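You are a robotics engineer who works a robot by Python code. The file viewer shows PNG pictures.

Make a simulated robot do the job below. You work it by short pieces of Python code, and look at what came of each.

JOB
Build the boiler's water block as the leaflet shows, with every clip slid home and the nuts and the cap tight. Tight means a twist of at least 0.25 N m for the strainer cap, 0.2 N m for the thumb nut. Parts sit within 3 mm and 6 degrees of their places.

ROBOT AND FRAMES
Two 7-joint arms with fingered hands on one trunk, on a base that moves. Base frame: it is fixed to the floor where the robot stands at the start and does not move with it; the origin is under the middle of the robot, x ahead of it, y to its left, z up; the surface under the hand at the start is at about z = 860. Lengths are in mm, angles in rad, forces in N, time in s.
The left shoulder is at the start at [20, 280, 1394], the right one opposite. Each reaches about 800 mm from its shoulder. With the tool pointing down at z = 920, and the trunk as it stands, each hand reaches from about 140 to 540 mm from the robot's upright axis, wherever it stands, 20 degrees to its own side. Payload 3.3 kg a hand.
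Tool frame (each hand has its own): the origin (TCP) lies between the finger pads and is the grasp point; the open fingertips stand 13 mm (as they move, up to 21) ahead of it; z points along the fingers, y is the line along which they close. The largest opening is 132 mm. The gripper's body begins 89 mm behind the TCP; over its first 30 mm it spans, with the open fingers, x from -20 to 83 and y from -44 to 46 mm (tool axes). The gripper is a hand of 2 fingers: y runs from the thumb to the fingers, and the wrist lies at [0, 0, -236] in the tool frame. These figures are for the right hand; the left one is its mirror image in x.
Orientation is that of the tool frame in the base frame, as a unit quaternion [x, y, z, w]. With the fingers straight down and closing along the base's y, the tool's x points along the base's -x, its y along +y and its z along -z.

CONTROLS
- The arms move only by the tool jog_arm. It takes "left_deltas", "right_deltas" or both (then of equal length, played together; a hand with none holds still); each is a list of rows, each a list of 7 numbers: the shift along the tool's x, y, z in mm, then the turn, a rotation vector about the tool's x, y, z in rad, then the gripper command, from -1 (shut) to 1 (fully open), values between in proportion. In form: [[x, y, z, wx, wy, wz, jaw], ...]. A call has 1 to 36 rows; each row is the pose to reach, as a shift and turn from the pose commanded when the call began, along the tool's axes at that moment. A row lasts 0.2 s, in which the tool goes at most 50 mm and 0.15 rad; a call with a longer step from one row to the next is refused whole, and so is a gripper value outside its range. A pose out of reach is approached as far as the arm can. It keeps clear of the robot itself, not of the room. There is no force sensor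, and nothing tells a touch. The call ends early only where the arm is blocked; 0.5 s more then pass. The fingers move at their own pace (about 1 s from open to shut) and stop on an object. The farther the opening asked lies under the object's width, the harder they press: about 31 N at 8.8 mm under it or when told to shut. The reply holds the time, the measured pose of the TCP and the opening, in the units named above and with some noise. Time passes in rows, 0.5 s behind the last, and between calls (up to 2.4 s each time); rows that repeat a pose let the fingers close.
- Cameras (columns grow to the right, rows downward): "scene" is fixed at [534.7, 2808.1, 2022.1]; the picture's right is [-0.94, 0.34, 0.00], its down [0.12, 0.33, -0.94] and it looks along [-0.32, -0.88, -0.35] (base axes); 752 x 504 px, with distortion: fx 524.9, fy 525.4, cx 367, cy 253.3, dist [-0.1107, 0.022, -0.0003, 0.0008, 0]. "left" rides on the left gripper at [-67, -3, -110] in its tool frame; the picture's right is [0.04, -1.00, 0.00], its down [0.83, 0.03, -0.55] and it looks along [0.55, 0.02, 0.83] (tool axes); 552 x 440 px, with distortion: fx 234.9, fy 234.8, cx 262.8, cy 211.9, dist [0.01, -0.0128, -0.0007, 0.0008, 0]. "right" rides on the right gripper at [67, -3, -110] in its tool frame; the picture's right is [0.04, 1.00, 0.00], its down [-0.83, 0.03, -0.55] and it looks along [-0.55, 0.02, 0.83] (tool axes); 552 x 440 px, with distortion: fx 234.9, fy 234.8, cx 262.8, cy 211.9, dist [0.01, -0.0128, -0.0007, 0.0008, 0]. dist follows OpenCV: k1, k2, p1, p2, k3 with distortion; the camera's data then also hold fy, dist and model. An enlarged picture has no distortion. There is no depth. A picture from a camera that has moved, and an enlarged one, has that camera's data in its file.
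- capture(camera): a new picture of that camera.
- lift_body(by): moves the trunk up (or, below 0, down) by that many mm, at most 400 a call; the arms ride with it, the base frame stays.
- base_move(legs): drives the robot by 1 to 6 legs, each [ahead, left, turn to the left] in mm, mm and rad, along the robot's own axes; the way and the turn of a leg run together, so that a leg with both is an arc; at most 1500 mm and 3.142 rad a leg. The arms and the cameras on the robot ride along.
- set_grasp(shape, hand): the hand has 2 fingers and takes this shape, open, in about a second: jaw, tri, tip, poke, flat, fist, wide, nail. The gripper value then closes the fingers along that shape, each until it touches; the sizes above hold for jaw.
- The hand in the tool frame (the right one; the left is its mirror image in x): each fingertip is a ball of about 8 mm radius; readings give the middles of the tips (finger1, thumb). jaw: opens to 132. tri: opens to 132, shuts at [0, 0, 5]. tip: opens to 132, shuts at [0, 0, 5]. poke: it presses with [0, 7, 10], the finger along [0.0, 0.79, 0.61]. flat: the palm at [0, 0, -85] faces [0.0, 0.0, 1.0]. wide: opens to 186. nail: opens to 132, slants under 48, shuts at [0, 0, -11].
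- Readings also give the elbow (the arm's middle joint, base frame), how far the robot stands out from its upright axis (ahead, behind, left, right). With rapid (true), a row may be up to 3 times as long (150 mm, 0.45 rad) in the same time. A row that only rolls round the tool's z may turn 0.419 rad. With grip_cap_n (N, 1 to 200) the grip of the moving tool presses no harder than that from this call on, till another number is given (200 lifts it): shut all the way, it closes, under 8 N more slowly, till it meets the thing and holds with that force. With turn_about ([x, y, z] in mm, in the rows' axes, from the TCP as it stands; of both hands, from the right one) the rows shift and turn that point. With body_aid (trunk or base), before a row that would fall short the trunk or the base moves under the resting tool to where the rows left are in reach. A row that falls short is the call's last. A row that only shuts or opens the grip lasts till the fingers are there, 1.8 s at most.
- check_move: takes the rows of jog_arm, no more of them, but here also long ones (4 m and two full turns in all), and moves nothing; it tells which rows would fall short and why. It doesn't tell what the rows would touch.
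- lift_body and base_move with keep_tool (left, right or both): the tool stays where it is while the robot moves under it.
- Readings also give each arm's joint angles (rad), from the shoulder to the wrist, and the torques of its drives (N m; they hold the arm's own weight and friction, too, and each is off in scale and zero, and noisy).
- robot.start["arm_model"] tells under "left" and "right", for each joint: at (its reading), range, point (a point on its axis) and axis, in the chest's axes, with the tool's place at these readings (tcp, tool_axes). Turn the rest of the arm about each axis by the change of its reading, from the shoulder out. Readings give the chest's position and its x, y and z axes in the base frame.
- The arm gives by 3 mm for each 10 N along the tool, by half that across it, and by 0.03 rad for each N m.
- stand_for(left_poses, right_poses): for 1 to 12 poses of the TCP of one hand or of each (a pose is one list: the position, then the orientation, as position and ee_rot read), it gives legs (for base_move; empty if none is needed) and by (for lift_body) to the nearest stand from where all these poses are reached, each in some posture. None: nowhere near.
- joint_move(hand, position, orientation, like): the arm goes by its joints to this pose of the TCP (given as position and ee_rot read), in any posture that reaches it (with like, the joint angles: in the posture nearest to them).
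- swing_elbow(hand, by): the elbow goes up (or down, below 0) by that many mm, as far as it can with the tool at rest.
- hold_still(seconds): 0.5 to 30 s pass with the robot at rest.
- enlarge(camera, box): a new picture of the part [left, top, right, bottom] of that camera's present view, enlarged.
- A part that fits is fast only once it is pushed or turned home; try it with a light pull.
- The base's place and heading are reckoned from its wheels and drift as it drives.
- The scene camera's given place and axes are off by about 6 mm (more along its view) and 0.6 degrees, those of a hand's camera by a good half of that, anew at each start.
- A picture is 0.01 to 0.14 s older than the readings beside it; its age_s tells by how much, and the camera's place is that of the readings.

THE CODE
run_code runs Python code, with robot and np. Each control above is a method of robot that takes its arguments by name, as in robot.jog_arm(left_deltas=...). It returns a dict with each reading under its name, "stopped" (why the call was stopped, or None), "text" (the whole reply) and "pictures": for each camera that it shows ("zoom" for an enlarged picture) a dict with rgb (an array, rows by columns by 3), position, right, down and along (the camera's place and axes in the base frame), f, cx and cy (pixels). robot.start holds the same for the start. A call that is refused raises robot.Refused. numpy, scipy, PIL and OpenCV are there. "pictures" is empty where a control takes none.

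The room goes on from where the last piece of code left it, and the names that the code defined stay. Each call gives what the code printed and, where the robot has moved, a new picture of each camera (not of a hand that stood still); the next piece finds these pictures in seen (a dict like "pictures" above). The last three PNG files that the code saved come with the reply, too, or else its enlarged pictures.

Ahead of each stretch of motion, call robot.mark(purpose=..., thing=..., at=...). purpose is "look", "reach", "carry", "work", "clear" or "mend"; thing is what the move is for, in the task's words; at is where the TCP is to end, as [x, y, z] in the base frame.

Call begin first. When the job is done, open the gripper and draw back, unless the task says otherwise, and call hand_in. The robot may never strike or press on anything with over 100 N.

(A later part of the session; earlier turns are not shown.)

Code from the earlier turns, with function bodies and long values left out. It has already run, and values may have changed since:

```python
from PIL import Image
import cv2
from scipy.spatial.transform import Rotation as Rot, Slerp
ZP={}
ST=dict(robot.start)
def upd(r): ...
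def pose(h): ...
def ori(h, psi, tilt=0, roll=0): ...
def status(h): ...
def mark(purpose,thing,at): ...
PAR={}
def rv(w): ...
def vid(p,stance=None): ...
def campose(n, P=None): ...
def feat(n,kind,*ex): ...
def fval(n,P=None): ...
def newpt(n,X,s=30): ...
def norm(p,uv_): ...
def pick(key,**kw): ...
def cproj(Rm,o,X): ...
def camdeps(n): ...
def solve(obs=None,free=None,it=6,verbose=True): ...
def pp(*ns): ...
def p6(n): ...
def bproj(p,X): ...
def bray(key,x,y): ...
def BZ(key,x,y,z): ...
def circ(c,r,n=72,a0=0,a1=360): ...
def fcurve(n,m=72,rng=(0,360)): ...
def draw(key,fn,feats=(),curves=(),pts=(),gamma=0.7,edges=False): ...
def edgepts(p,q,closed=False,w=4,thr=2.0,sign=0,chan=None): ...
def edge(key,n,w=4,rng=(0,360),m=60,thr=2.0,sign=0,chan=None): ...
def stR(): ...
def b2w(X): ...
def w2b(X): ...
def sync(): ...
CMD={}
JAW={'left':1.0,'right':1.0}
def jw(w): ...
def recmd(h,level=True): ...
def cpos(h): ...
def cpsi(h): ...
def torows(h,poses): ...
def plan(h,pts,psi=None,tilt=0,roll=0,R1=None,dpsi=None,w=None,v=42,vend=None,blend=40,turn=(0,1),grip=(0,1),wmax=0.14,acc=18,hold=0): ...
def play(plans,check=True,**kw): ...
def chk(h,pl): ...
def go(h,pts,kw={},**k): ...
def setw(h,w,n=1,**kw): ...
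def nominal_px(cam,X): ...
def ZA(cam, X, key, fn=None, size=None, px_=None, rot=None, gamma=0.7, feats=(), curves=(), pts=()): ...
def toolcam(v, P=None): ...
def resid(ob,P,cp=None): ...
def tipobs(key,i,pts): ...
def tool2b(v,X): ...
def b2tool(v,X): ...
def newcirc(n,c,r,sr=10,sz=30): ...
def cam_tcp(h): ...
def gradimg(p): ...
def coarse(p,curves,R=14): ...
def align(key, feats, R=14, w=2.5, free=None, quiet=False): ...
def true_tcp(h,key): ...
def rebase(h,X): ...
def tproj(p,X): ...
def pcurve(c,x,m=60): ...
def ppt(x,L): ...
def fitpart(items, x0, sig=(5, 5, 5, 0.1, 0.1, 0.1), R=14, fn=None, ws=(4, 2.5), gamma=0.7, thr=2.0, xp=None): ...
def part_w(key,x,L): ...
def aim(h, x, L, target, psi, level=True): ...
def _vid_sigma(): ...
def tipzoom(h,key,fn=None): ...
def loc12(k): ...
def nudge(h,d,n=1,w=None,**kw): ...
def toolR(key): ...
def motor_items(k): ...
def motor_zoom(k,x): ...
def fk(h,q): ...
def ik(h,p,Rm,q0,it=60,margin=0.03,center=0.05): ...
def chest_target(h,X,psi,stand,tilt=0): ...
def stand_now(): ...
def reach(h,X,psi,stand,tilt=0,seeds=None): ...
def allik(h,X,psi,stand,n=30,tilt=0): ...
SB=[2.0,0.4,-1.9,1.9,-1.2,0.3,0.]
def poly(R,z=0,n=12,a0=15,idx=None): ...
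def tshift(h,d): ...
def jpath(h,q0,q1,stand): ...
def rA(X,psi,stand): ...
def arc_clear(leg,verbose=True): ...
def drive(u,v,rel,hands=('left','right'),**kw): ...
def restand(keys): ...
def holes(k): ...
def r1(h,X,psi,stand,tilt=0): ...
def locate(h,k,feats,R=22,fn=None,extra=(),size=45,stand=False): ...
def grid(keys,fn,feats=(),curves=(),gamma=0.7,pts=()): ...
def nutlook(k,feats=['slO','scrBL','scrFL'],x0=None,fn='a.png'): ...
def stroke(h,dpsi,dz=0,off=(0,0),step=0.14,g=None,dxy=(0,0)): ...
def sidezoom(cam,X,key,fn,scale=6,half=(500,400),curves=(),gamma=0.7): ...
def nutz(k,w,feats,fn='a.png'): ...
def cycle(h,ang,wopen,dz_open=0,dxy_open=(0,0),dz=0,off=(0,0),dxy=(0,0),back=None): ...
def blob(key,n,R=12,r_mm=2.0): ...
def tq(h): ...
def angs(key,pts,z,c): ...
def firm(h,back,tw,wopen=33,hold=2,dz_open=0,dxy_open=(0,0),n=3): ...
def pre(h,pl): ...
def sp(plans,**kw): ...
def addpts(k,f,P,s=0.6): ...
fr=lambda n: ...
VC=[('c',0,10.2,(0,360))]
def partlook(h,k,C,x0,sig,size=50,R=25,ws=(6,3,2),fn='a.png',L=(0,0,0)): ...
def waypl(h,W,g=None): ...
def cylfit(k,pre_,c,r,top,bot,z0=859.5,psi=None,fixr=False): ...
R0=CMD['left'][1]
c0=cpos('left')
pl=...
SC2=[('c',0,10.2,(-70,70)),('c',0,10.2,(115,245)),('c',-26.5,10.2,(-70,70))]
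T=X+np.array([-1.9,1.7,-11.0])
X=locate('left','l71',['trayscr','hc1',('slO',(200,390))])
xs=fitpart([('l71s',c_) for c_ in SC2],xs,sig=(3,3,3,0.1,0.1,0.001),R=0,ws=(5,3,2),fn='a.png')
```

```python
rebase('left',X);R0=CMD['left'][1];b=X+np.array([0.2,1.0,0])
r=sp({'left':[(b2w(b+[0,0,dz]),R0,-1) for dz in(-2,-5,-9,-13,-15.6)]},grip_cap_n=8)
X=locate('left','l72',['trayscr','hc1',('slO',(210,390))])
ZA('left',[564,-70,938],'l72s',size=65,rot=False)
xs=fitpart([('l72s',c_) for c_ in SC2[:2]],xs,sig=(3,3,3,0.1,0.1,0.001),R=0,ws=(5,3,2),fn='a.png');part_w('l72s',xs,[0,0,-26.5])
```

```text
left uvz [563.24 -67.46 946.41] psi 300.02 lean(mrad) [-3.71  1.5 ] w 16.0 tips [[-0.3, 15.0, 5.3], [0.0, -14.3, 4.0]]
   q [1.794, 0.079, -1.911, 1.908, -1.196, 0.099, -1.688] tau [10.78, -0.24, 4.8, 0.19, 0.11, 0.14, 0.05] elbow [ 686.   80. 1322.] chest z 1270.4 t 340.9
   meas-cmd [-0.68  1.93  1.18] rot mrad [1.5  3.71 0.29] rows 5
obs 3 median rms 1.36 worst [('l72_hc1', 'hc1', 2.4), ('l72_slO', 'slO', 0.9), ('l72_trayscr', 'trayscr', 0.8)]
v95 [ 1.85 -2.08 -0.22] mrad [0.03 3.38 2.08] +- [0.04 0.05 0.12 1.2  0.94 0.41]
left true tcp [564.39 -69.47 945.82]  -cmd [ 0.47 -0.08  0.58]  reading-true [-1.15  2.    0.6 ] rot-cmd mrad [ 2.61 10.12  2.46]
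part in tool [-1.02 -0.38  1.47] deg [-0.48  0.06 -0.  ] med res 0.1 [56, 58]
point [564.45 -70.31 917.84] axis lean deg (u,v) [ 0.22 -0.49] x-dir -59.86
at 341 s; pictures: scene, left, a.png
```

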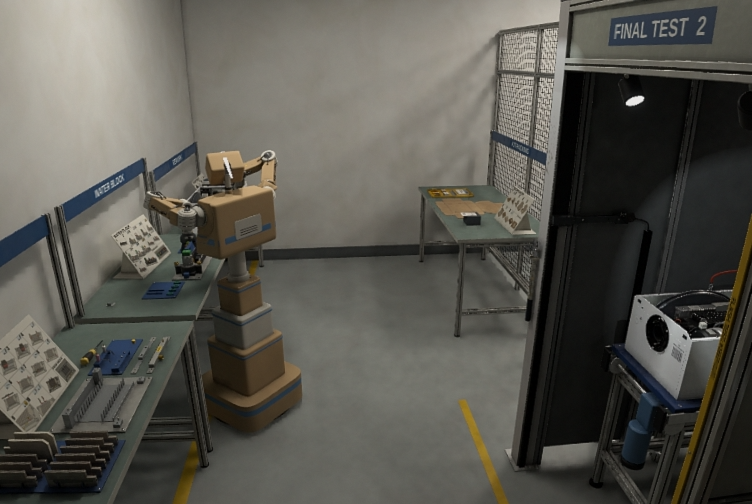

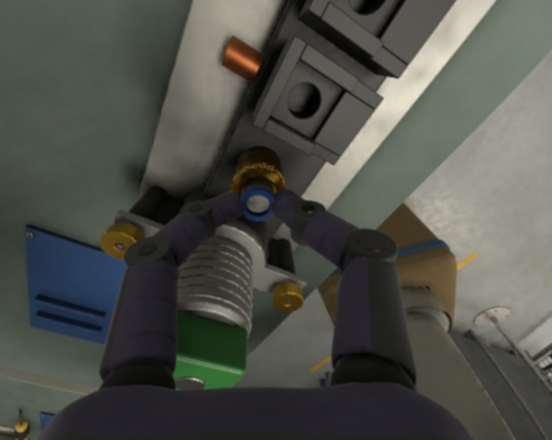

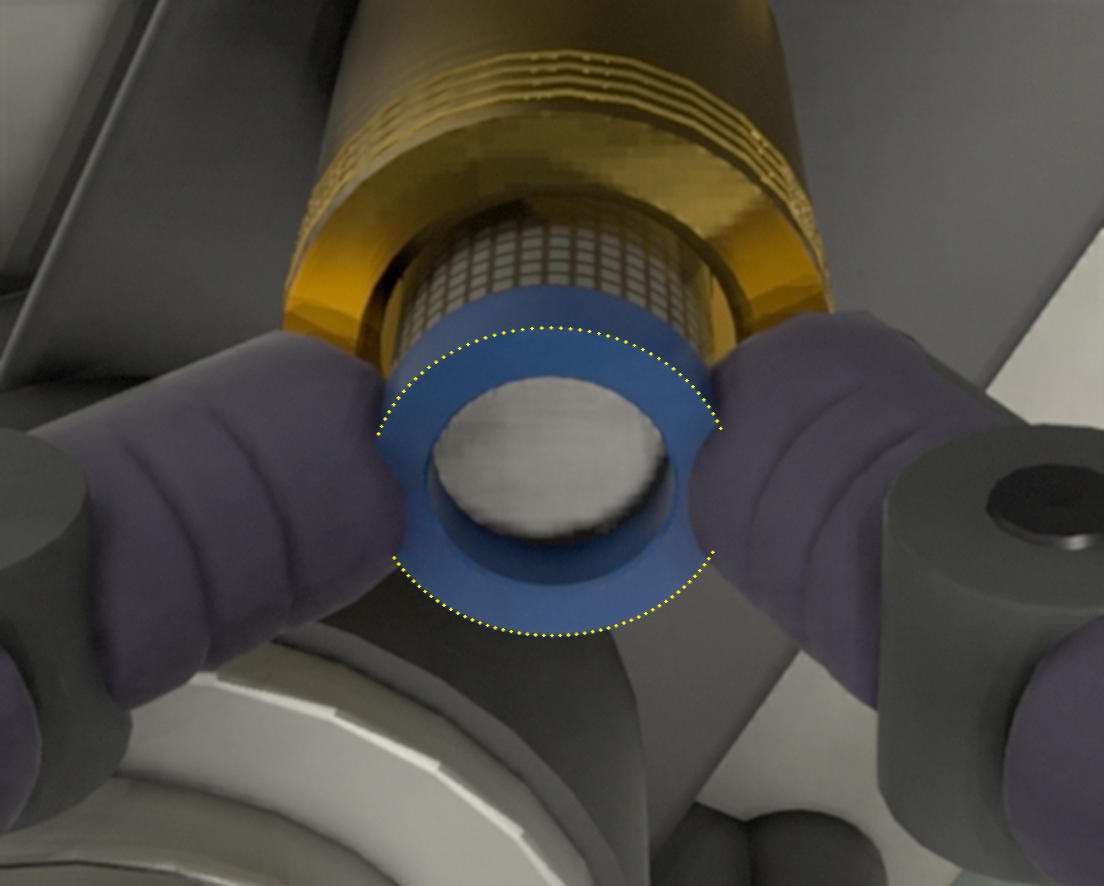

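```python
mark('clear','strainer',[564,-70,960])
p0,R0=CMD['left']
r=sp({'left':[(p0,R0,jw(26)),(p0,R0,jw(30))]},grip_cap_n=8)
X=locate('left','l73',['trayscr','hc1',('slO',(200,400))])
ZA('left',[564,-70,933],'l73s',size=60,rot=False)
x0=np.r_[b2tool(vid(ZP['l73s']),[564,-70,934])[0],0,0,0]
xs=fitpart([('l73s',c_) for c_ in VC],x0,sig=(3,3,3,0.02,0.02,0.001),R=20,ws=(5,3,2),fn='a.png');part_w('l73s',xs,[0,0,0])
```

```text
left uvz [563.68 -67.55 945.91] psi 300.18 lean(mrad) [-7.42  2.98] w 30.6 tips [[0.1, 24.1, 5.2], [0.3, -22.8, 5.1]]
   q [1.792, 0.079, -1.911, 1.908, -1.196, 0.098, -1.688] tau [12.04, 0.41, 5.01, -0.22, -0.01, -0.02, 0.0] elbow [ 686.   80. 1322.] chest z 1270.3 t 342.3
   meas-cmd [-0.24  1.85  0.68] rot mrad [2.99 7.41 3.1 ] rows 2
obs 3 median rms 1.73 worst [('l73_hc1', 'hc1', 2.8), ('l73_slO', 'slO', 1.1), ('l73_trayscr', 'trayscr', 0.2)]
v96 [ 0.28  0.09 -0.28] mrad [-1.63  0.85  2.17] +- [0.03 0.05 0.12 1.16 0.83 0.4 ]
left true tcp [563.85 -68.69 943.97]  -cmd [-0.07  0.7  -1.26]  reading-true [-0.17  1.15  1.94] rot-cmd mrad [2.35 6.38 3.27]
part in tool [-1.68 -1.11  7.77] deg [-0.44 -0.51 -0.  ] med res 0.13 [57]
point [563.69 -70.68 936.2 ] axis lean deg (u,v) [-0.25  0.04] x-dir -59.81
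at 342 s; pictures: scene, left, a.png
```

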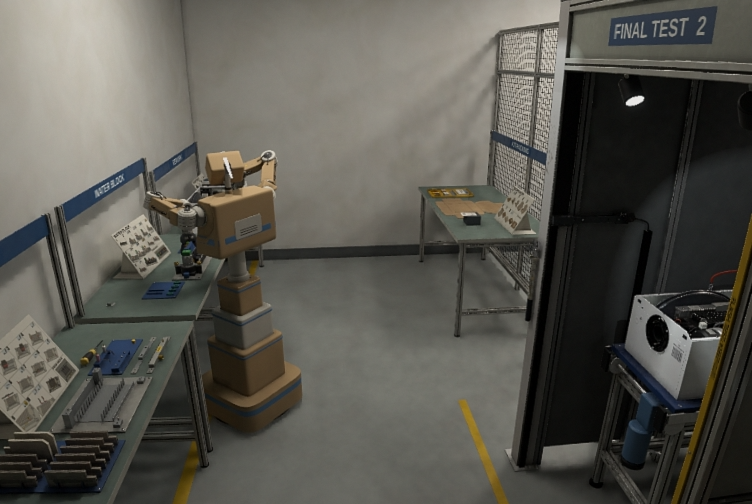

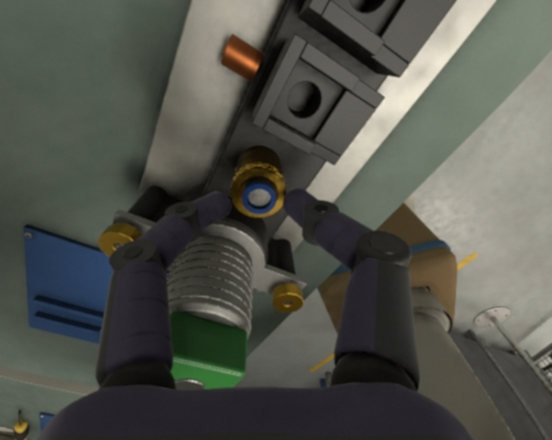

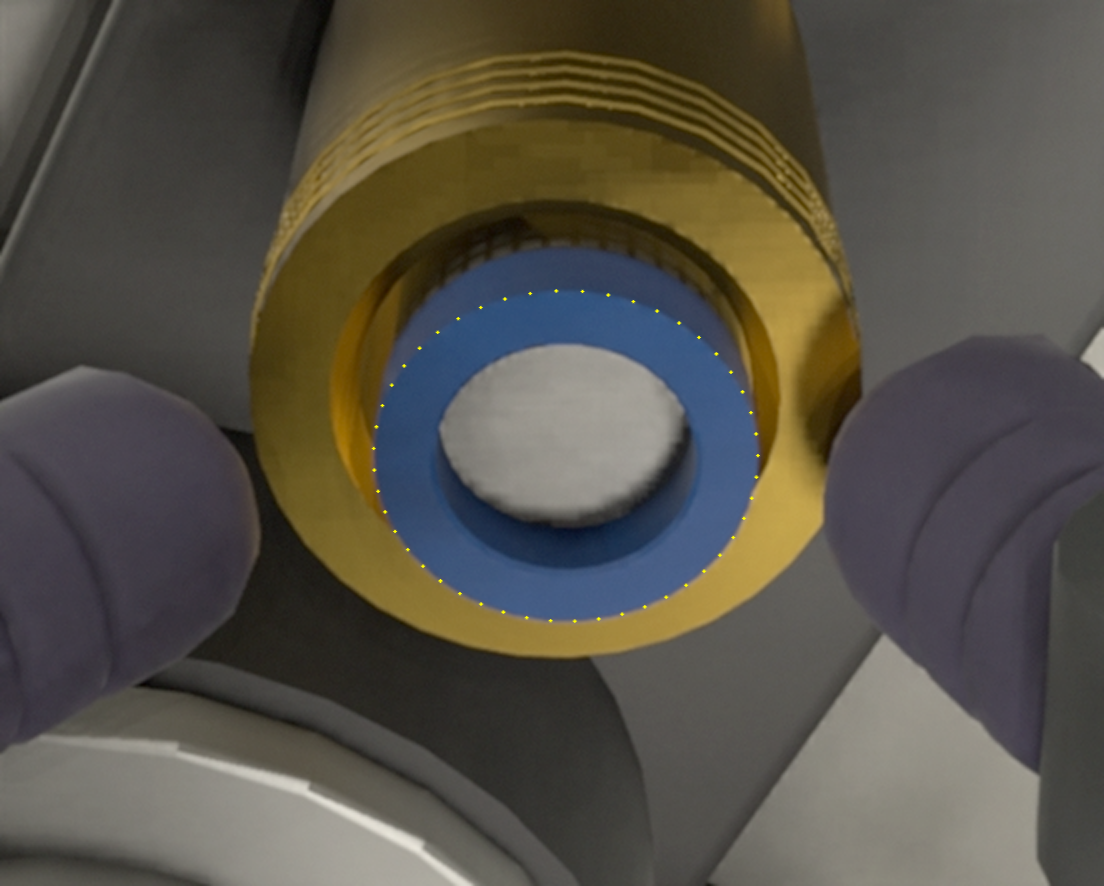

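```python
ks=['r1l','r1m','r1f','l1a','l1b','l1c','l1d','l1e','r1a','r1b','r1c','r1d','l2a','l2b','l2c','l2d','r2a','r2b','r2c','r2d','r2e','r2f','r2g','l2e']
ims=[]
for k in ks:
    a=np.asarray(ZP[k]['rgb']).copy();a=cv2.resize(a,(276,220),interpolation=cv2.INTER_AREA);cv2.putText(a,k,(5,20),0,0.7,(255,255,0),2);ims.append(a)
Image.fromarray(np.vstack([np.hstack(ims[i:i+6]) for i in range(0,24,6)])).save('a.png')
```

```text
at 342 s; pictures: a.png
```

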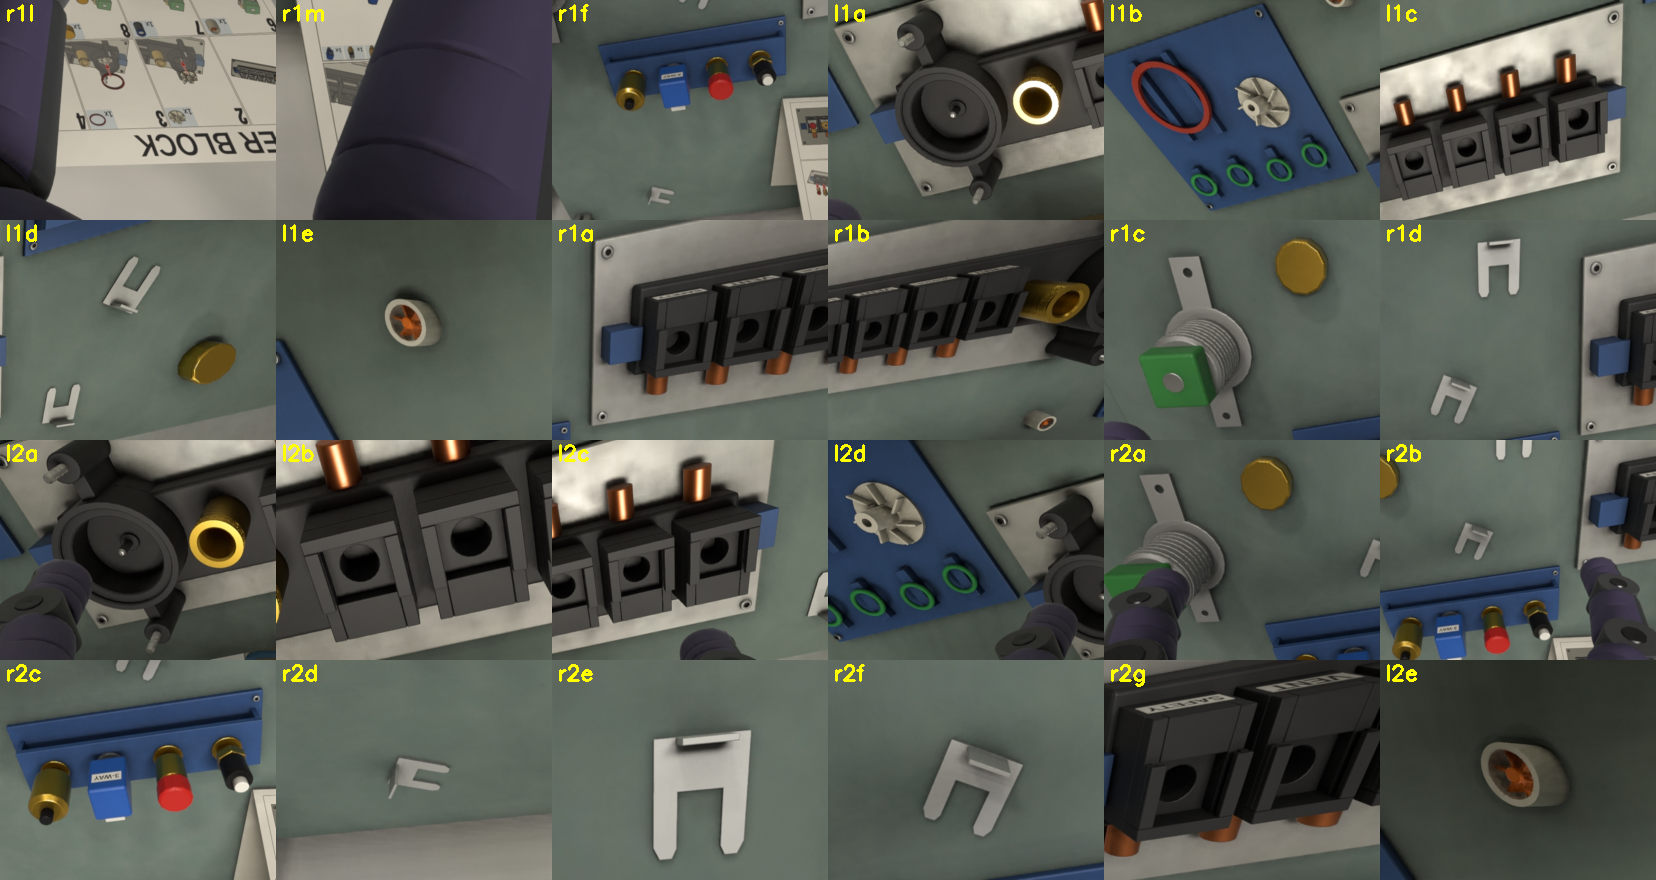

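```python
r=robot.capture(camera='right');Image.fromarray(np.asarray(r['pictures']['right']['rgb'])).resize((1104,880)).save('a.png')
ZA('scene',[870,-150,965],'s73','b.png',size=125)
```

```text
at 342 s; pictures: a.png, b.png
```

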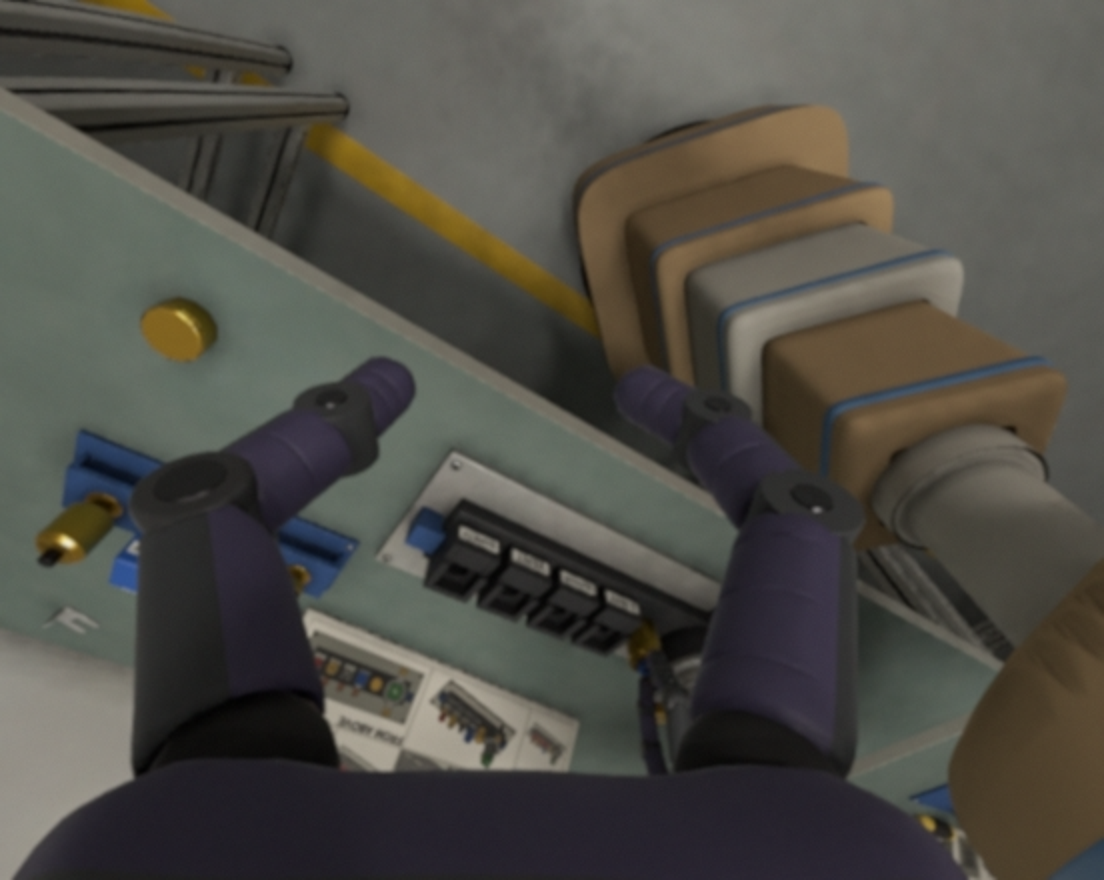

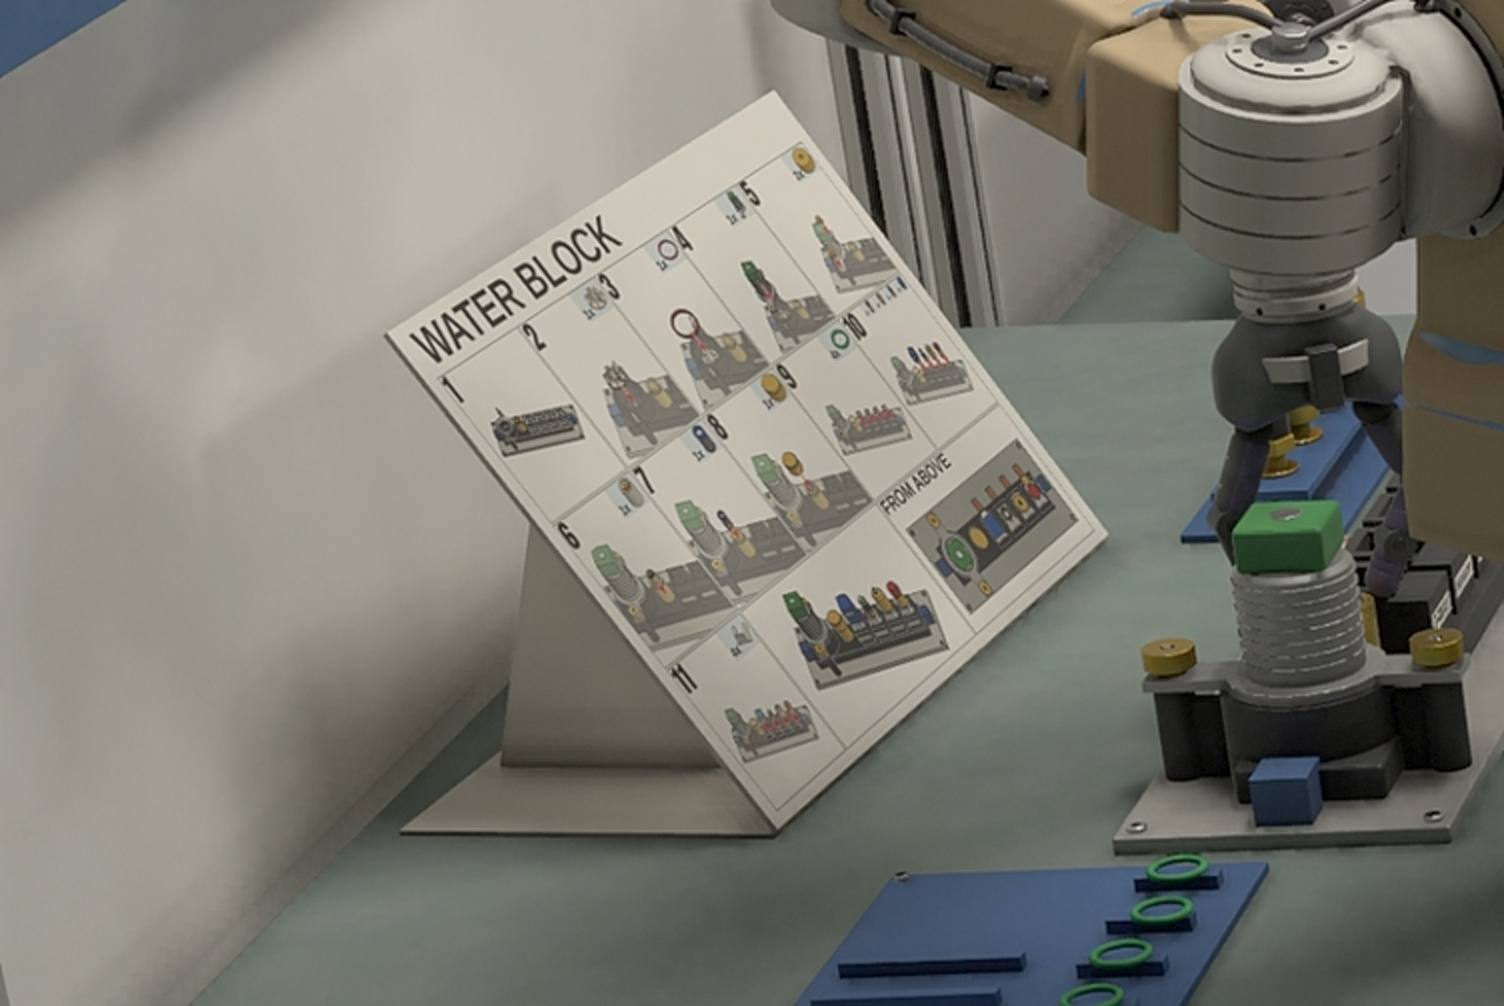

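```python
A=np.array([564,-70.02])
def bore(key,fn,zs=(885,890,895),g=0.35):
    draw(key,fn,curves=[circ([564,-70.02,z],10.9,60) for z in zs],gamma=g)
bore('l64_slO','a.png');bore('l1a','b.png');draw('r1l','c.png')
```

```text
at 342 s; pictures: a.png, b.png, c.png
```

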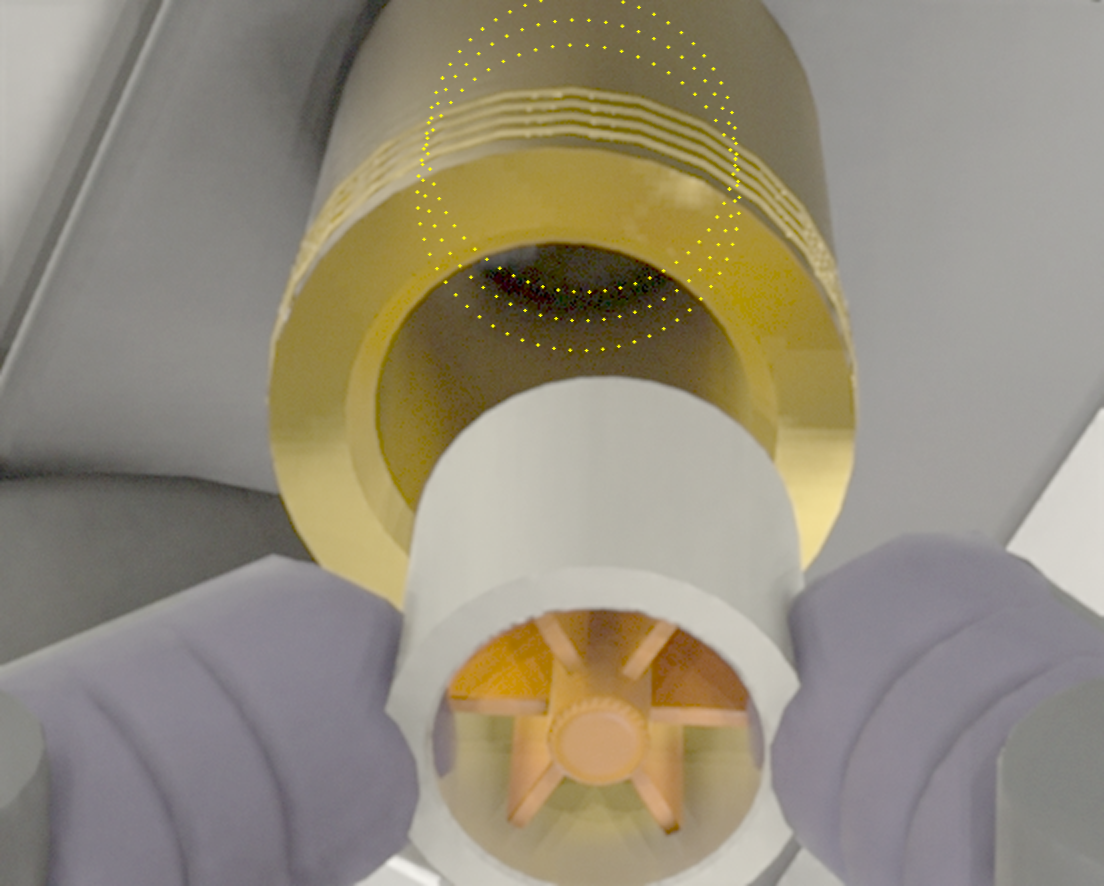

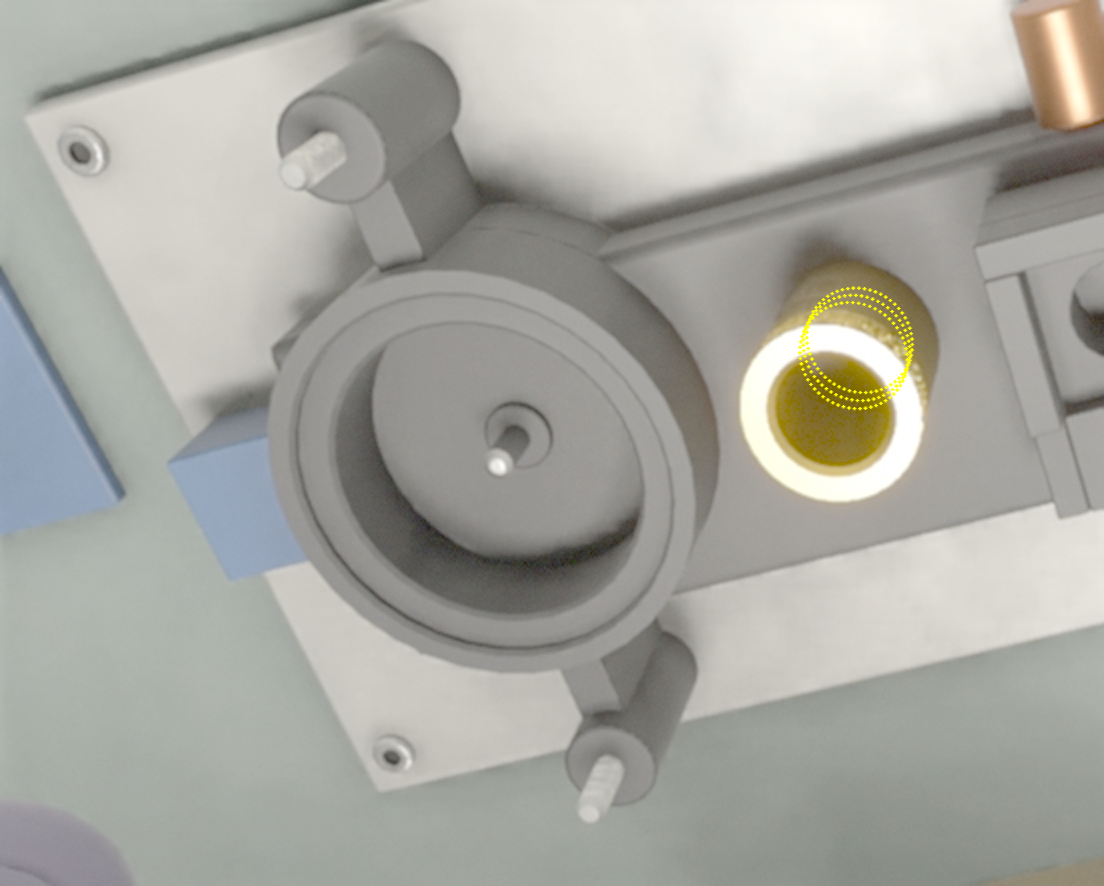

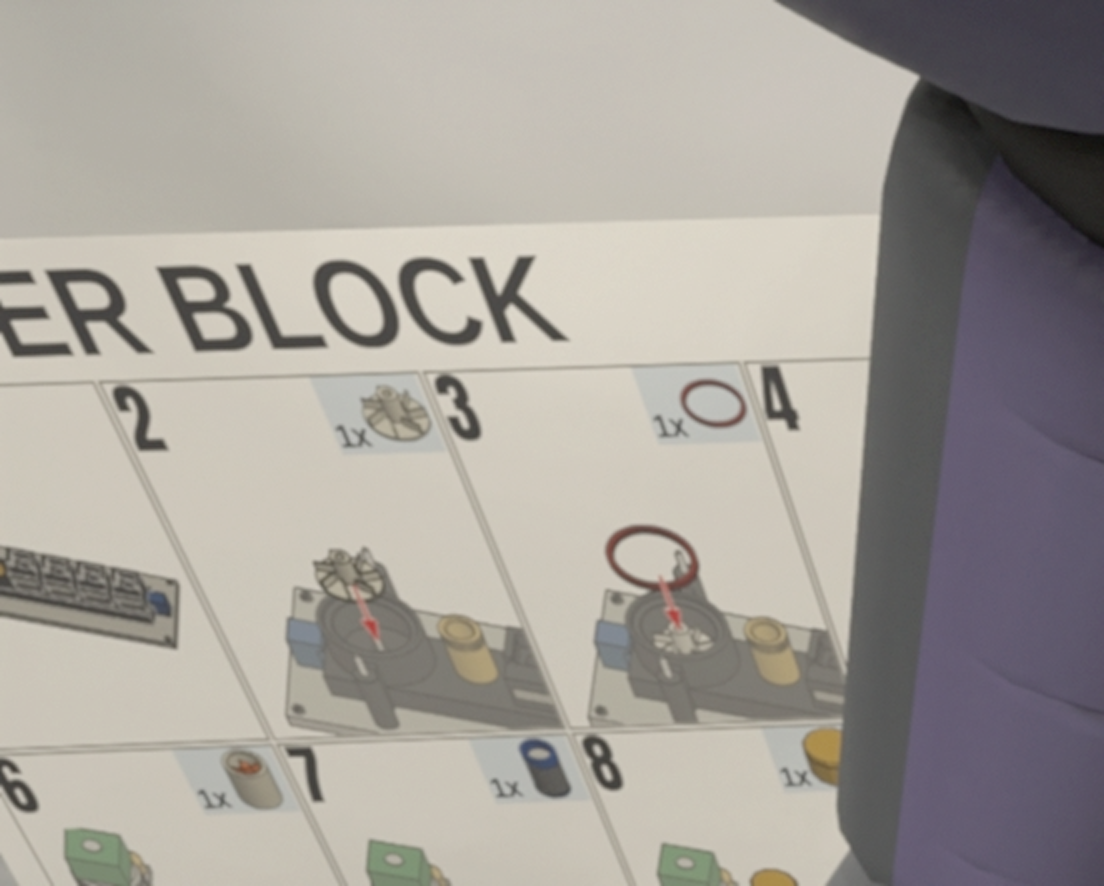

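```python
def rB(h,X,psi,stand,seed=None,tilt=0):
    p,Rm=chest_target(h,X,psi,stand,tilt);best=None
    for j7 in(0,-2,2):
        s=list(SB if seed is None else seed);s[6]=j7;r=ik(h,p,Rm,s,it=60)
        if best is None or r[1]<best[1]-0.5: best=r
        if r[1]<1: break
    return p,best
def show(h,X,psi,stand,seed=None):
    p,b=rB(h,X,psi,stand,seed);return f'({p[0]:.0f},{p[1]:.0f},{p[2]:.0f}) e{b[1]:.0f} m{b[3]:.2f} q={np.round(b[0],1).tolist()}'
for st in [(272,-70,-10,1270),(272,-100,0,1270),(272,-130,0,1270),(250,-100,-5,1270),(250,-100,-5,1330),(230,-90,-5,1300)]:
    print(st)
    for nm,P,ps in [('cap',[486,-550,880],-90),('cap hov',[486,-550,915],-90),('mid',[520,-380,985],-90),('slv a',[564,-70,945],-45),('slv b',[564,-70,945],-135),('slv h',[564,-70,975],-45)]:
        print('   ',nm,show('right',P,ps,st))
```

```text
(272, -70, -10, 1270)
    cap (290,-431,-390) e0 m0.26 q=[1.6, 1.2, -2.0, 1.9, -1.2, -0.1, -1.1]
    cap hov (290,-431,-355) e0 m0.17 q=[1.7, 1.2, -2.0, 2.0, -1.3, -0.1, -1.0]
    mid (294,-257,-285) e0 m0.24 q=[2.0, 0.7, -2.0, 2.3, -1.2, 0.1, -0.2]
    slv a (284,56,-325) e2 m0.03 q=[1.6, -0.4, -1.7, 1.3, -1.4, 0.1, -0.8]
    slv b (284,56,-325) e2 m0.03 q=[1.6, -0.4, -1.7, 1.3, -1.4, 0.1, 0.7]
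    slv h (284,56,-295) e1 m0.03 q=[1.7, -0.4, -1.7, 1.4, -1.4, 0.2, -0.8]
(272, -100, 0, 1270)
    cap (210,-445,-390) e0 m0.25 q=[1.5, 1.5, -1.9, 2.2, -1.2, -0.2, -0.9]
    cap hov (210,-445,-355) e0 m0.10 q=[1.6, 1.5, -1.9, 2.3, -1.4, -0.2, -0.8]
    mid (244,-275,-285) e3 m0.03 q=[2.3, 0.6, -2.5, 2.5, -0.8, 0.0, 0.1]
    slv a (288,35,-325) e0 m0.06 q=[1.8, -0.3, -1.9, 1.5, -1.1, 0.2, -0.5]
    slv b (288,35,-325) e0 m0.07 q=[1.8, -0.3, -1.9, 1.5, -1.2, 0.2, 1.1]
    slv h (288,35,-295) e0 m0.08 q=[1.9, -0.3, -1.9, 1.5, -1.1, 0.3, -0.5]
(272, -130, 0, 1270)
    cap (210,-415,-390) e0 m0.23 q=[1.5, 1.4, -1.9, 2.3, -1.2, -0.3, -0.7]
    cap hov (210,-415,-355) e0 m0.11 q=[1.7, 1.4, -1.9, 2.3, -1.4, -0.2, -0.7]
    mid (244,-245,-285) e0 m0.03 q=[2.3, 0.4, -2.5, 2.5, -0.7, 0.0, 0.2]
    slv a (288,65,-325) e11 m0.03 q=[1.6, -0.4, -1.7, 1.3, -1.4, 0.0, -0.7]
    slv b (288,65,-325) e11 m0.03 q=[1.6, -0.4, -1.7, 1.3, -1.4, 0.0, 0.9]
    slv h (288,65,-295) e10 m0.03 q=[1.7, -0.4, -1.7, 1.3, -1.4, 0.1, -0.6]
(250, -100, -5, 1270)
    cap (270,-423,-390) e0 m0.25 q=[1.5, 1.3, -1.9, 2.0, -1.2, -0.2, -0.9]
    cap hov (270,-423,-355) e0 m0.16 q=[1.7, 1.3, -2.0, 2.1, -1.3, -0.1, -0.9]
    mid (289,-250,-285) e0 m0.23 q=[2.0, 0.7, -2.0, 2.3, -1.2, 0.1, -0.1]
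    slv a (306,62,-325) e10 m0.03 q=[1.6, -0.4, -1.7, 1.2, -1.4, 0.1, -0.8]
    slv b (306,62,-325) e10 m0.03 q=[1.6, -0.4, -1.7, 1.2, -1.4, 0.1, 0.7]
    slv h (306,62,-295) e9 m0.03 q=[1.7, -0.4, -1.7, 1.3, -1.4, 0.2, -0.8]
(250, -100, -5, 1330)
    cap (270,-423,-450) e0 m0.42 q=[1.3, 1.2, -1.9, 1.9, -1.0, -0.3, -1.0]
    cap hov (270,-423,-415) e0 m0.32 q=[1.4, 1.2, -1.9, 2.0, -1.1, -0.2, -1.0]
    mid (289,-250,-345) e0 m0.26 q=[1.8, 0.7, -2.0, 2.2, -1.2, -0.1, -0.2]
    slv a (306,62,-385) e13 m0.03 q=[1.4, -0.4, -1.7, 1.1, -1.4, -0.2, -1.0]
    slv b (306,62,-385) e14 m0.03 q=[1.4, -0.4, -1.7, 1.1, -1.4, -0.2, 0.6]
    slv h (306,62,-355) e12 m0.03 q=[1.5, -0.4, -1.7, 1.2, -1.4, -0.0, -0.9]
(230, -90, -5, 1300)
    cap (291,-431,-420) e0 m0.34 q=[1.4, 1.2, -1.9, 1.9, -1.1, -0.2, -1.0]
    cap hov (291,-431,-385) e0 m0.25 q=[1.6, 1.2, -2.0, 1.9, -1.2, -0.1, -1.0]
    mid (310,-259,-315) e0 m0.25 q=[1.9, 0.7, -2.0, 2.2, -1.2, 0.0, -0.2]
    slv a (327,54,-355) e8 m0.03 q=[1.5, -0.4, -1.7, 1.1, -1.4, -0.0, -1.0]
    slv b (327,54,-355) e8 m0.03 q=[1.5, -0.4, -1.7, 1.1, -1.4, -0.0, 0.6]
    slv h (327,54,-325) e6 m0.03 q=[1.6, -0.4, -1.7, 1.1, -1.4, 0.1, -0.9]
at 342 s; pictures: none, as the robot has not moved
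```

```python
for st in [(255,-50,0,1330),(265,-60,-3,1330),(272,-50,-5,1330),(272,-40,-10,1330)]:
    print(st)
    for nm,P,ps in [('cap',[486,-550,880],-90),('cap hov',[486,-550,915],-90),('mid',[530,-380,985],-90),('slv a',[564,-70,945],-45),('slv b',[564,-70,945],-135),('slv h',[564,-70,975],-45)]:
        print('   ',nm,show('right',P,ps,st))
q0=np.array(ST['right_joint angles']);st0=(0,0,0,0)
x0_,R0_,_,_=fk('right',q0);print(x0_)
res=[]
for x in (200,250,300,350):
  for y in (-600,-520,-450,-380,-300):
    for z in (-390,-340,-290):
      for ps in (-90,):
        Rm=(Rot.from_rotvec([0,0,np.radians(ps+109)])*Rot.from_matrix(R0_)).as_matrix()
        for seed in ([1.5,1.3,-1.9,2.0,-1.2,-0.2,-0.9],):
            r_=ik('right',np.array([x,y,z],float),Rm,list(seed),it=60)
            if r_[1]>1: continue
            J=jpath('right',q0,np.array(r_[0]),st0);a,b=J[0,:3],J[-1,:3];d=(b-a)/np.linalg.norm(b-a)
            t=np.clip((J[:,:3]-a)@d,0,np.linalg.norm(b-a));dev=np.linalg.norm(J[:,:3]-a-t[:,None]*d,axis=1).max()
            res.append((x,y,z,round(dev),round(min(a[2],b[2])-J[:,2].min()),round(J[:,3].max()),np.round(r_[0],2).tolist()))
for r_ in res: print(r_)
```

```text
(255, -50, 0, 1330)
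    cap (227,-495,-450) e0 m0.50 q=[1.3, 1.4, -1.9, 1.8, -1.0, -0.2, -1.2]
    cap hov (227,-495,-415) e0 m0.36 q=[1.4, 1.5, -1.9, 1.9, -1.1, -0.2, -1.2]
    mid (271,-325,-345) e0 m0.20 q=[1.8, 1.0, -2.0, 2.3, -1.3, -0.1, -0.3]
    slv a (305,-15,-385) e0 m0.22 q=[1.6, -0.2, -2.0, 1.5, -1.2, 0.1, -0.6]
    slv b (305,-15,-385) e0 m0.23 q=[1.6, -0.2, -2.0, 1.5, -1.2, 0.0, 0.9]
    slv h (305,-15,-355) e0 m0.23 q=[1.7, -0.2, -2.0, 1.6, -1.1, 0.1, -0.6]
(265, -60, -3, 1330)
    cap (242,-473,-450) e0 m0.47 q=[1.3, 1.4, -1.9, 1.9, -1.0, -0.2, -1.2]
    cap hov (242,-473,-415) e0 m0.35 q=[1.4, 1.4, -1.9, 1.9, -1.1, -0.2, -1.1]
    mid (277,-301,-345) e0 m0.22 q=[1.8, 0.9, -2.0, 2.3, -1.2, -0.1, -0.3]
    slv a (295,11,-385) e0 m0.13 q=[1.6, -0.3, -2.0, 1.5, -1.2, 0.1, -0.7]
    slv b (295,11,-385) e0 m0.14 q=[1.6, -0.3, -1.9, 1.5, -1.2, 0.0, 0.9]
    slv h (295,11,-355) e0 m0.14 q=[1.7, -0.3, -2.0, 1.5, -1.2, 0.1, -0.6]
(272, -50, -5, 1330)
    cap (253,-474,-450) e0 m0.47 q=[1.3, 1.3, -1.9, 1.8, -1.0, -0.2, -1.2]
    cap hov (253,-474,-415) e0 m0.35 q=[1.4, 1.4, -1.9, 1.9, -1.1, -0.2, -1.2]
    mid (282,-301,-345) e0 m0.23 q=[1.8, 0.9, -2.0, 2.2, -1.2, -0.1, -0.3]
    slv a (289,11,-385) e0 m0.13 q=[1.6, -0.3, -2.0, 1.5, -1.2, 0.1, -0.7]
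    slv b (289,11,-385) e0 m0.14 q=[1.6, -0.3, -1.9, 1.5, -1.2, 0.0, 0.9]
    slv h (289,11,-355) e0 m0.14 q=[1.7, -0.3, -2.0, 1.6, -1.1, 0.1, -0.6]
(272, -40, -10, 1330)
    cap (295,-460,-450) e0 m0.44 q=[1.3, 1.2, -1.9, 1.7, -1.0, -0.2, -1.3]
    cap hov (295,-460,-415) e0 m0.34 q=[1.5, 1.2, -1.9, 1.8, -1.1, -0.1, -1.2]
    mid (309,-285,-345) e0 m0.25 q=[1.8, 0.8, -2.0, 2.1, -1.2, -0.1, -0.4]
    slv a (289,26,-385) e0 m0.08 q=[1.6, -0.3, -2.0, 1.4, -1.2, 0.1, -0.8]
    slv b (289,26,-385) e0 m0.09 q=[1.6, -0.3, -1.9, 1.4, -1.2, 0.1, 0.8]
    slv h (289,26,-355) e0 m0.09 q=[1.7, -0.3, -2.0, 1.5, -1.2, 0.2, -0.7]
[ 306.17 -327.23 -188.22]
(200, -600, -390, 135, 0, 12, [1.25, 1.67, -1.68, 1.65, -1.13, 0.0, -1.59])
(200, -600, -340, 130, 0, 13, [1.28, 1.72, -1.5, 1.71, -1.34, 0.02, -1.58])
(200, -600, -290, 79, 0, 8, [0.45, 1.88, -0.75, 1.79, -1.22, 0.21, -1.48])
(200, -520, -390, 133, 0, 11, [1.25, 1.65, -1.68, 1.99, -1.15, -0.14, -1.27])
(200, -520, -340, 125, 0, 12, [1.31, 1.71, -1.51, 2.07, -1.36, -0.06, -1.21])
(200, -520, -290, 49, 0, 5, [0.17, 2.01, -0.58, 2.16, -1.0, 0.16, -1.1])
(200, -450, -390, 135, 0, 10, [1.27, 1.54, -1.71, 2.22, -1.2, -0.27, -0.95])
(200, -450, -340, 129, 0, 10, [1.43, 1.59, -1.62, 2.32, -1.41, -0.13, -0.85])
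(200, -450, -290, 40, 0, 4, [-0.02, 1.97, -0.28, 2.4, -1.07, 0.06, -0.78])
(200, -380, -390, 138, 0, 8, [1.36, 1.32, -1.82, 2.38, -1.27, -0.37, -0.56])
(200, -300, -390, 126, 0, 15, [1.49, 0.91, -2.02, 2.48, -1.27, -0.44, -0.06])
(250, -600, -390, 133, 0, 13, [1.34, 1.5, -1.71, 1.48, -1.19, 0.03, -1.59])
(250, -600, -340, 130, 0, 14, [1.5, 1.55, -1.66, 1.53, -1.4, 0.01, -1.59])
(250, -600, -290, 48, 0, 4, [-0.18, 1.94, -0.27, 1.67, -1.07, 0.32, -1.41])
(250, -520, -390, 132, 0, 12, [1.35, 1.49, -1.71, 1.83, -1.2, -0.1, -1.26])
(250, -520, -340, 126, 0, 12, [1.51, 1.54, -1.67, 1.9, -1.41, -0.05, -1.22])
(250, -450, -390, 135, 0, 10, [1.38, 1.4, -1.76, 2.05, -1.23, -0.2, -0.95])
(250, -450, -340, 128, 0, 9, [1.6, 1.44, -1.77, 2.14, -1.41, -0.09, -0.88])
(250, -450, -290, 112, 10, 16, [2.4, 1.4, -2.45, 2.21, -1.44, 0.07, -0.81])
(250, -380, -390, 137, 0, 10, [1.44, 1.21, -1.84, 2.2, -1.26, -0.28, -0.61])
(250, -380, -340, 127, 0, 12, [1.68, 1.24, -1.9, 2.31, -1.37, -0.13, -0.51])
(250, -380, -290, 115, 7, 17, [2.0, 1.23, -2.03, 2.39, -1.43, 0.05, -0.44])
(250, -300, -390, 130, 0, 18, [1.51, 0.9, -1.96, 2.29, -1.25, -0.32, -0.22])
(250, -300, -340, 118, 2, 22, [1.74, 0.9, -1.99, 2.41, -1.29, -0.16, -0.11])
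(250, -300, -290, 102, 6, 30, [2.12, 0.85, -2.23, 2.48, -1.14, 0.02, -0.04])
(300, -600, -390, 128, 0, 15, [1.42, 1.33, -1.78, 1.26, -1.21, 0.08, -1.62])
(300, -600, -340, 120, 0, 15, [1.63, 1.37, -1.82, 1.31, -1.38, 0.07, -1.62])
(300, -600, -290, 97, 25, 17, [2.15, 1.34, -2.29, 1.36, -1.44, 0.16, -1.58])
(300, -520, -390, 131, 0, 13, [1.43, 1.33, -1.77, 1.63, -1.22, -0.05, -1.28])
(300, -520, -340, 122, 0, 12, [1.64, 1.37, -1.81, 1.7, -1.38, -0.01, -1.25])
(300, -520, -290, 101, 17, 17, [2.17, 1.34, -2.25, 1.75, -1.44, 0.11, -1.2])
(300, -450, -390, 135, 0, 12, [1.45, 1.25, -1.8, 1.85, -1.23, -0.13, -0.99])
(300, -450, -340, 126, 0, 13, [1.67, 1.28, -1.86, 1.93, -1.36, -0.04, -0.93])
(300, -450, -290, 107, 13, 17, [2.02, 1.27, -2.08, 1.99, -1.44, 0.08, -0.88])
(300, -380, -390, 138, 0, 15, [1.49, 1.1, -1.86, 2.0, -1.24, -0.19, -0.69])
(300, -380, -340, 128, 3, 17, [1.71, 1.12, -1.92, 2.09, -1.33, -0.07, -0.61])
(300, -380, -290, 117, 12, 20, [1.96, 1.11, -2.02, 2.16, -1.38, 0.08, -0.56])
(300, -300, -390, 133, 0, 21, [1.53, 0.84, -1.92, 2.08, -1.23, -0.22, -0.36])
(300, -300, -340, 120, 4, 24, [1.73, 0.85, -1.97, 2.18, -1.27, -0.08, -0.27])
(300, -300, -290, 110, 9, 28, [1.94, 0.85, -2.01, 2.25, -1.29, 0.08, -0.21])
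(350, -600, -390, 120, 13, 18, [1.46, 1.12, -1.86, 0.96, -1.21, 0.19, -1.68])
(350, -600, -340, 108, 23, 18, [1.65, 1.15, -1.92, 1.03, -1.33, 0.18, -1.68])
(350, -600, -290, 90, 39, 20, [1.89, 1.15, -2.09, 1.07, -1.43, 0.23, -1.66])
(350, -520, -390, 130, 1, 16, [1.47, 1.16, -1.82, 1.38, -1.22, 0.03, -1.34])
(350, -520, -340, 119, 11, 17, [1.67, 1.19, -1.89, 1.46, -1.34, 0.07, -1.3])
(350, -520, -290, 99, 25, 19, [1.94, 1.18, -2.06, 1.5, -1.42, 0.15, -1.27])
(350, -450, -390, 137, 0, 17, [1.49, 1.1, -1.83, 1.62, -1.22, -0.05, -1.06])
(350, -450, -340, 126, 10, 18, [1.69, 1.12, -1.91, 1.7, -1.32, 0.02, -1.0])
(350, -450, -290, 109, 21, 21, [1.94, 1.12, -2.04, 1.75, -1.39, 0.13, -0.96])
(350, -380, -390, 141, 2, 19, [1.51, 0.97, -1.87, 1.77, -1.22, -0.1, -0.79])
(350, -380, -340, 132, 10, 21, [1.71, 0.99, -1.94, 1.85, -1.3, -0.0, -0.72])
(350, -380, -290, 121, 19, 24, [1.93, 0.98, -2.03, 1.91, -1.34, 0.12, -0.67])
(350, -300, -390, 138, 3, 24, [1.54, 0.76, -1.91, 1.84, -1.22, -0.13, -0.5])
(350, -300, -340, 125, 9, 27, [1.72, 0.77, -1.96, 1.94, -1.26, -0.01, -0.42])
(350, -300, -290, 113, 15, 30, [1.91, 0.77, -2.01, 2.0, -1.28, 0.13, -0.37])
at 342 s; pictures: none, as the robot has not moved
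```

```python
rebase('left',X)
mark('clear','strainer',[680,45,965])
pl=plan('left',[X+[0,0,28],[640,-62,976],[680,45,965]],psi=-40,w=42,v=42,blend=30)
r=sp({'left':pl},grip_cap_n=8)
st=stand_now();print(st)
Rc=Rot.from_rotvec([0,0,np.radians(st[2])]);Pend=Rc.apply([227,-495,-365])+[st[0],st[1],st[3]];psE=-90+st[2]
p,b=rB('right',Pend,psE,st);qB=np.array(b[0]);print(Pend,p,qB,b[1],b[3])
print(jpath('right',np.array(ST['right_joint angles']),qB,st).round())
```

```text
left uvz [678.56  44.98 967.36] psi 320.00 lean(mrad) [-9.36  4.03] w 41.7 tips [[0.1, 29.0, 5.3], [0.1, -28.3, 5.0]]
   q [1.906, 0.627, -1.993, 2.136, -1.239, 0.106, -1.677] tau [11.12, -1.68, 4.73, -0.26, -0.12, -0.01, 0.02] elbow [ 745.  229. 1338.] chest z 1267.1 t 344.9
   meas-cmd [-1.44 -0.02  2.36] rot mrad [ 4.03  9.36 -0.04] rows 8
(np.float64(266.70417915902016), np.float64(63.7211060564894), np.float64(-39.4715828529689), 1267.1)
[ 127.27 -462.69  902.1 ] [ 223. -490. -365.] [ 1.59  1.55 -1.88  2.06 -1.32 -0.13 -1.09] 5.092167858483923e-13 0.14800776906499835
[[ 295. -384. 1082.    1.   -1.   88. -396. 1441.]
 [ 241. -452. 1095.    7.   -7.   29. -382. 1445.]
 [ 183. -491. 1092.   10.  -10.  -24. -368. 1431.]
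 [ 136. -505. 1069.   11.  -11.  -66. -359. 1402.]
 [ 108. -501. 1031.    9.   -9.  -92. -357. 1364.]
 [ 102. -486.  987.    8.   -6. -102. -362. 1325.]
 [ 110. -469.  948.    6.   -4.  -97. -373. 1291.]
 [ 122. -457.  919.    4.   -2.  -81. -389. 1269.]
 [ 127. -456.  902.    0.   -0.  -58. -405. 1261.]]
at 345 s; pictures: scene, left
```

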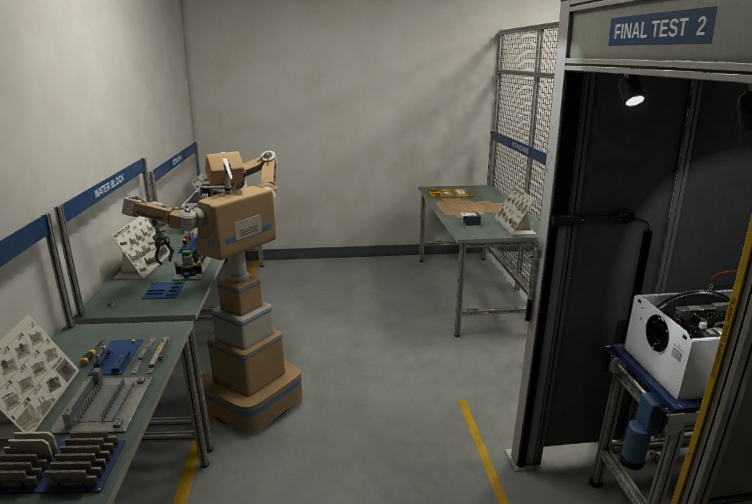

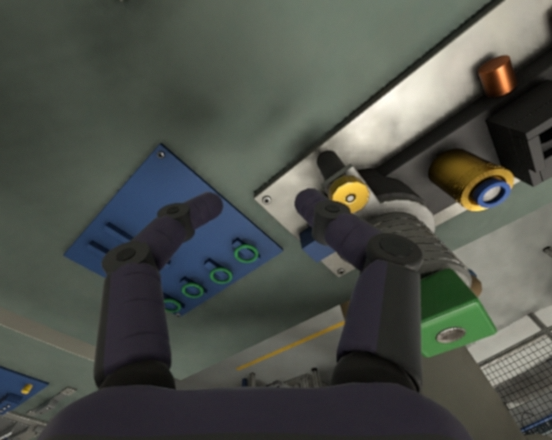

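```python
mark('reach','strainer cap',[486,-550,885])
Rq=ori('right',psE)
try:
    r=upd(robot.joint_move(hand='right',position=[float(a) for a in b2w(Pend)],orientation=[float(a) for a in Rq.as_quat()],like=[float(a) for a in qB]))
    CMD['right']=(b2w(Pend),Rq);status('right');print(r['text'][-300:], ST['stopped'])
except robot.Refused as e: print('refused',e)
```

```text
right uvz [ 127.72 -462.31  901.75] psi 230.38 lean(mrad) [-3.87  2.25] w 56.6 tips [[-0.6, 35.6, 4.9], [0.1, -37.0, 4.0]]
   q [1.23, 1.583, -1.494, 2.079, -1.328, -0.127, -1.091] tau [5.35, 3.81, 3.98, 0.44, -0.14, -0.01, 0.0] elbow [ -58. -407. 1264.] chest z 1268.2 t 349.2
right_elbow: [-164.9, -366.9, 1264.4]
trunk travel left (down, up): [-550.0, 211.0]
robot x, y, heading: [277.0, -5.4, -0.969]
stands out: [419.0, 288.0, 497.0, 635.0]
chest position: [282.5, -11.3, 1268.2]
chest axes: [[0.5645, -0.8253, -0.0134], [0.8254, 0.5646, 0.0012], [0.0066, -0.0117, 0.9999]] None
at 349 s; pictures: scene, right
```

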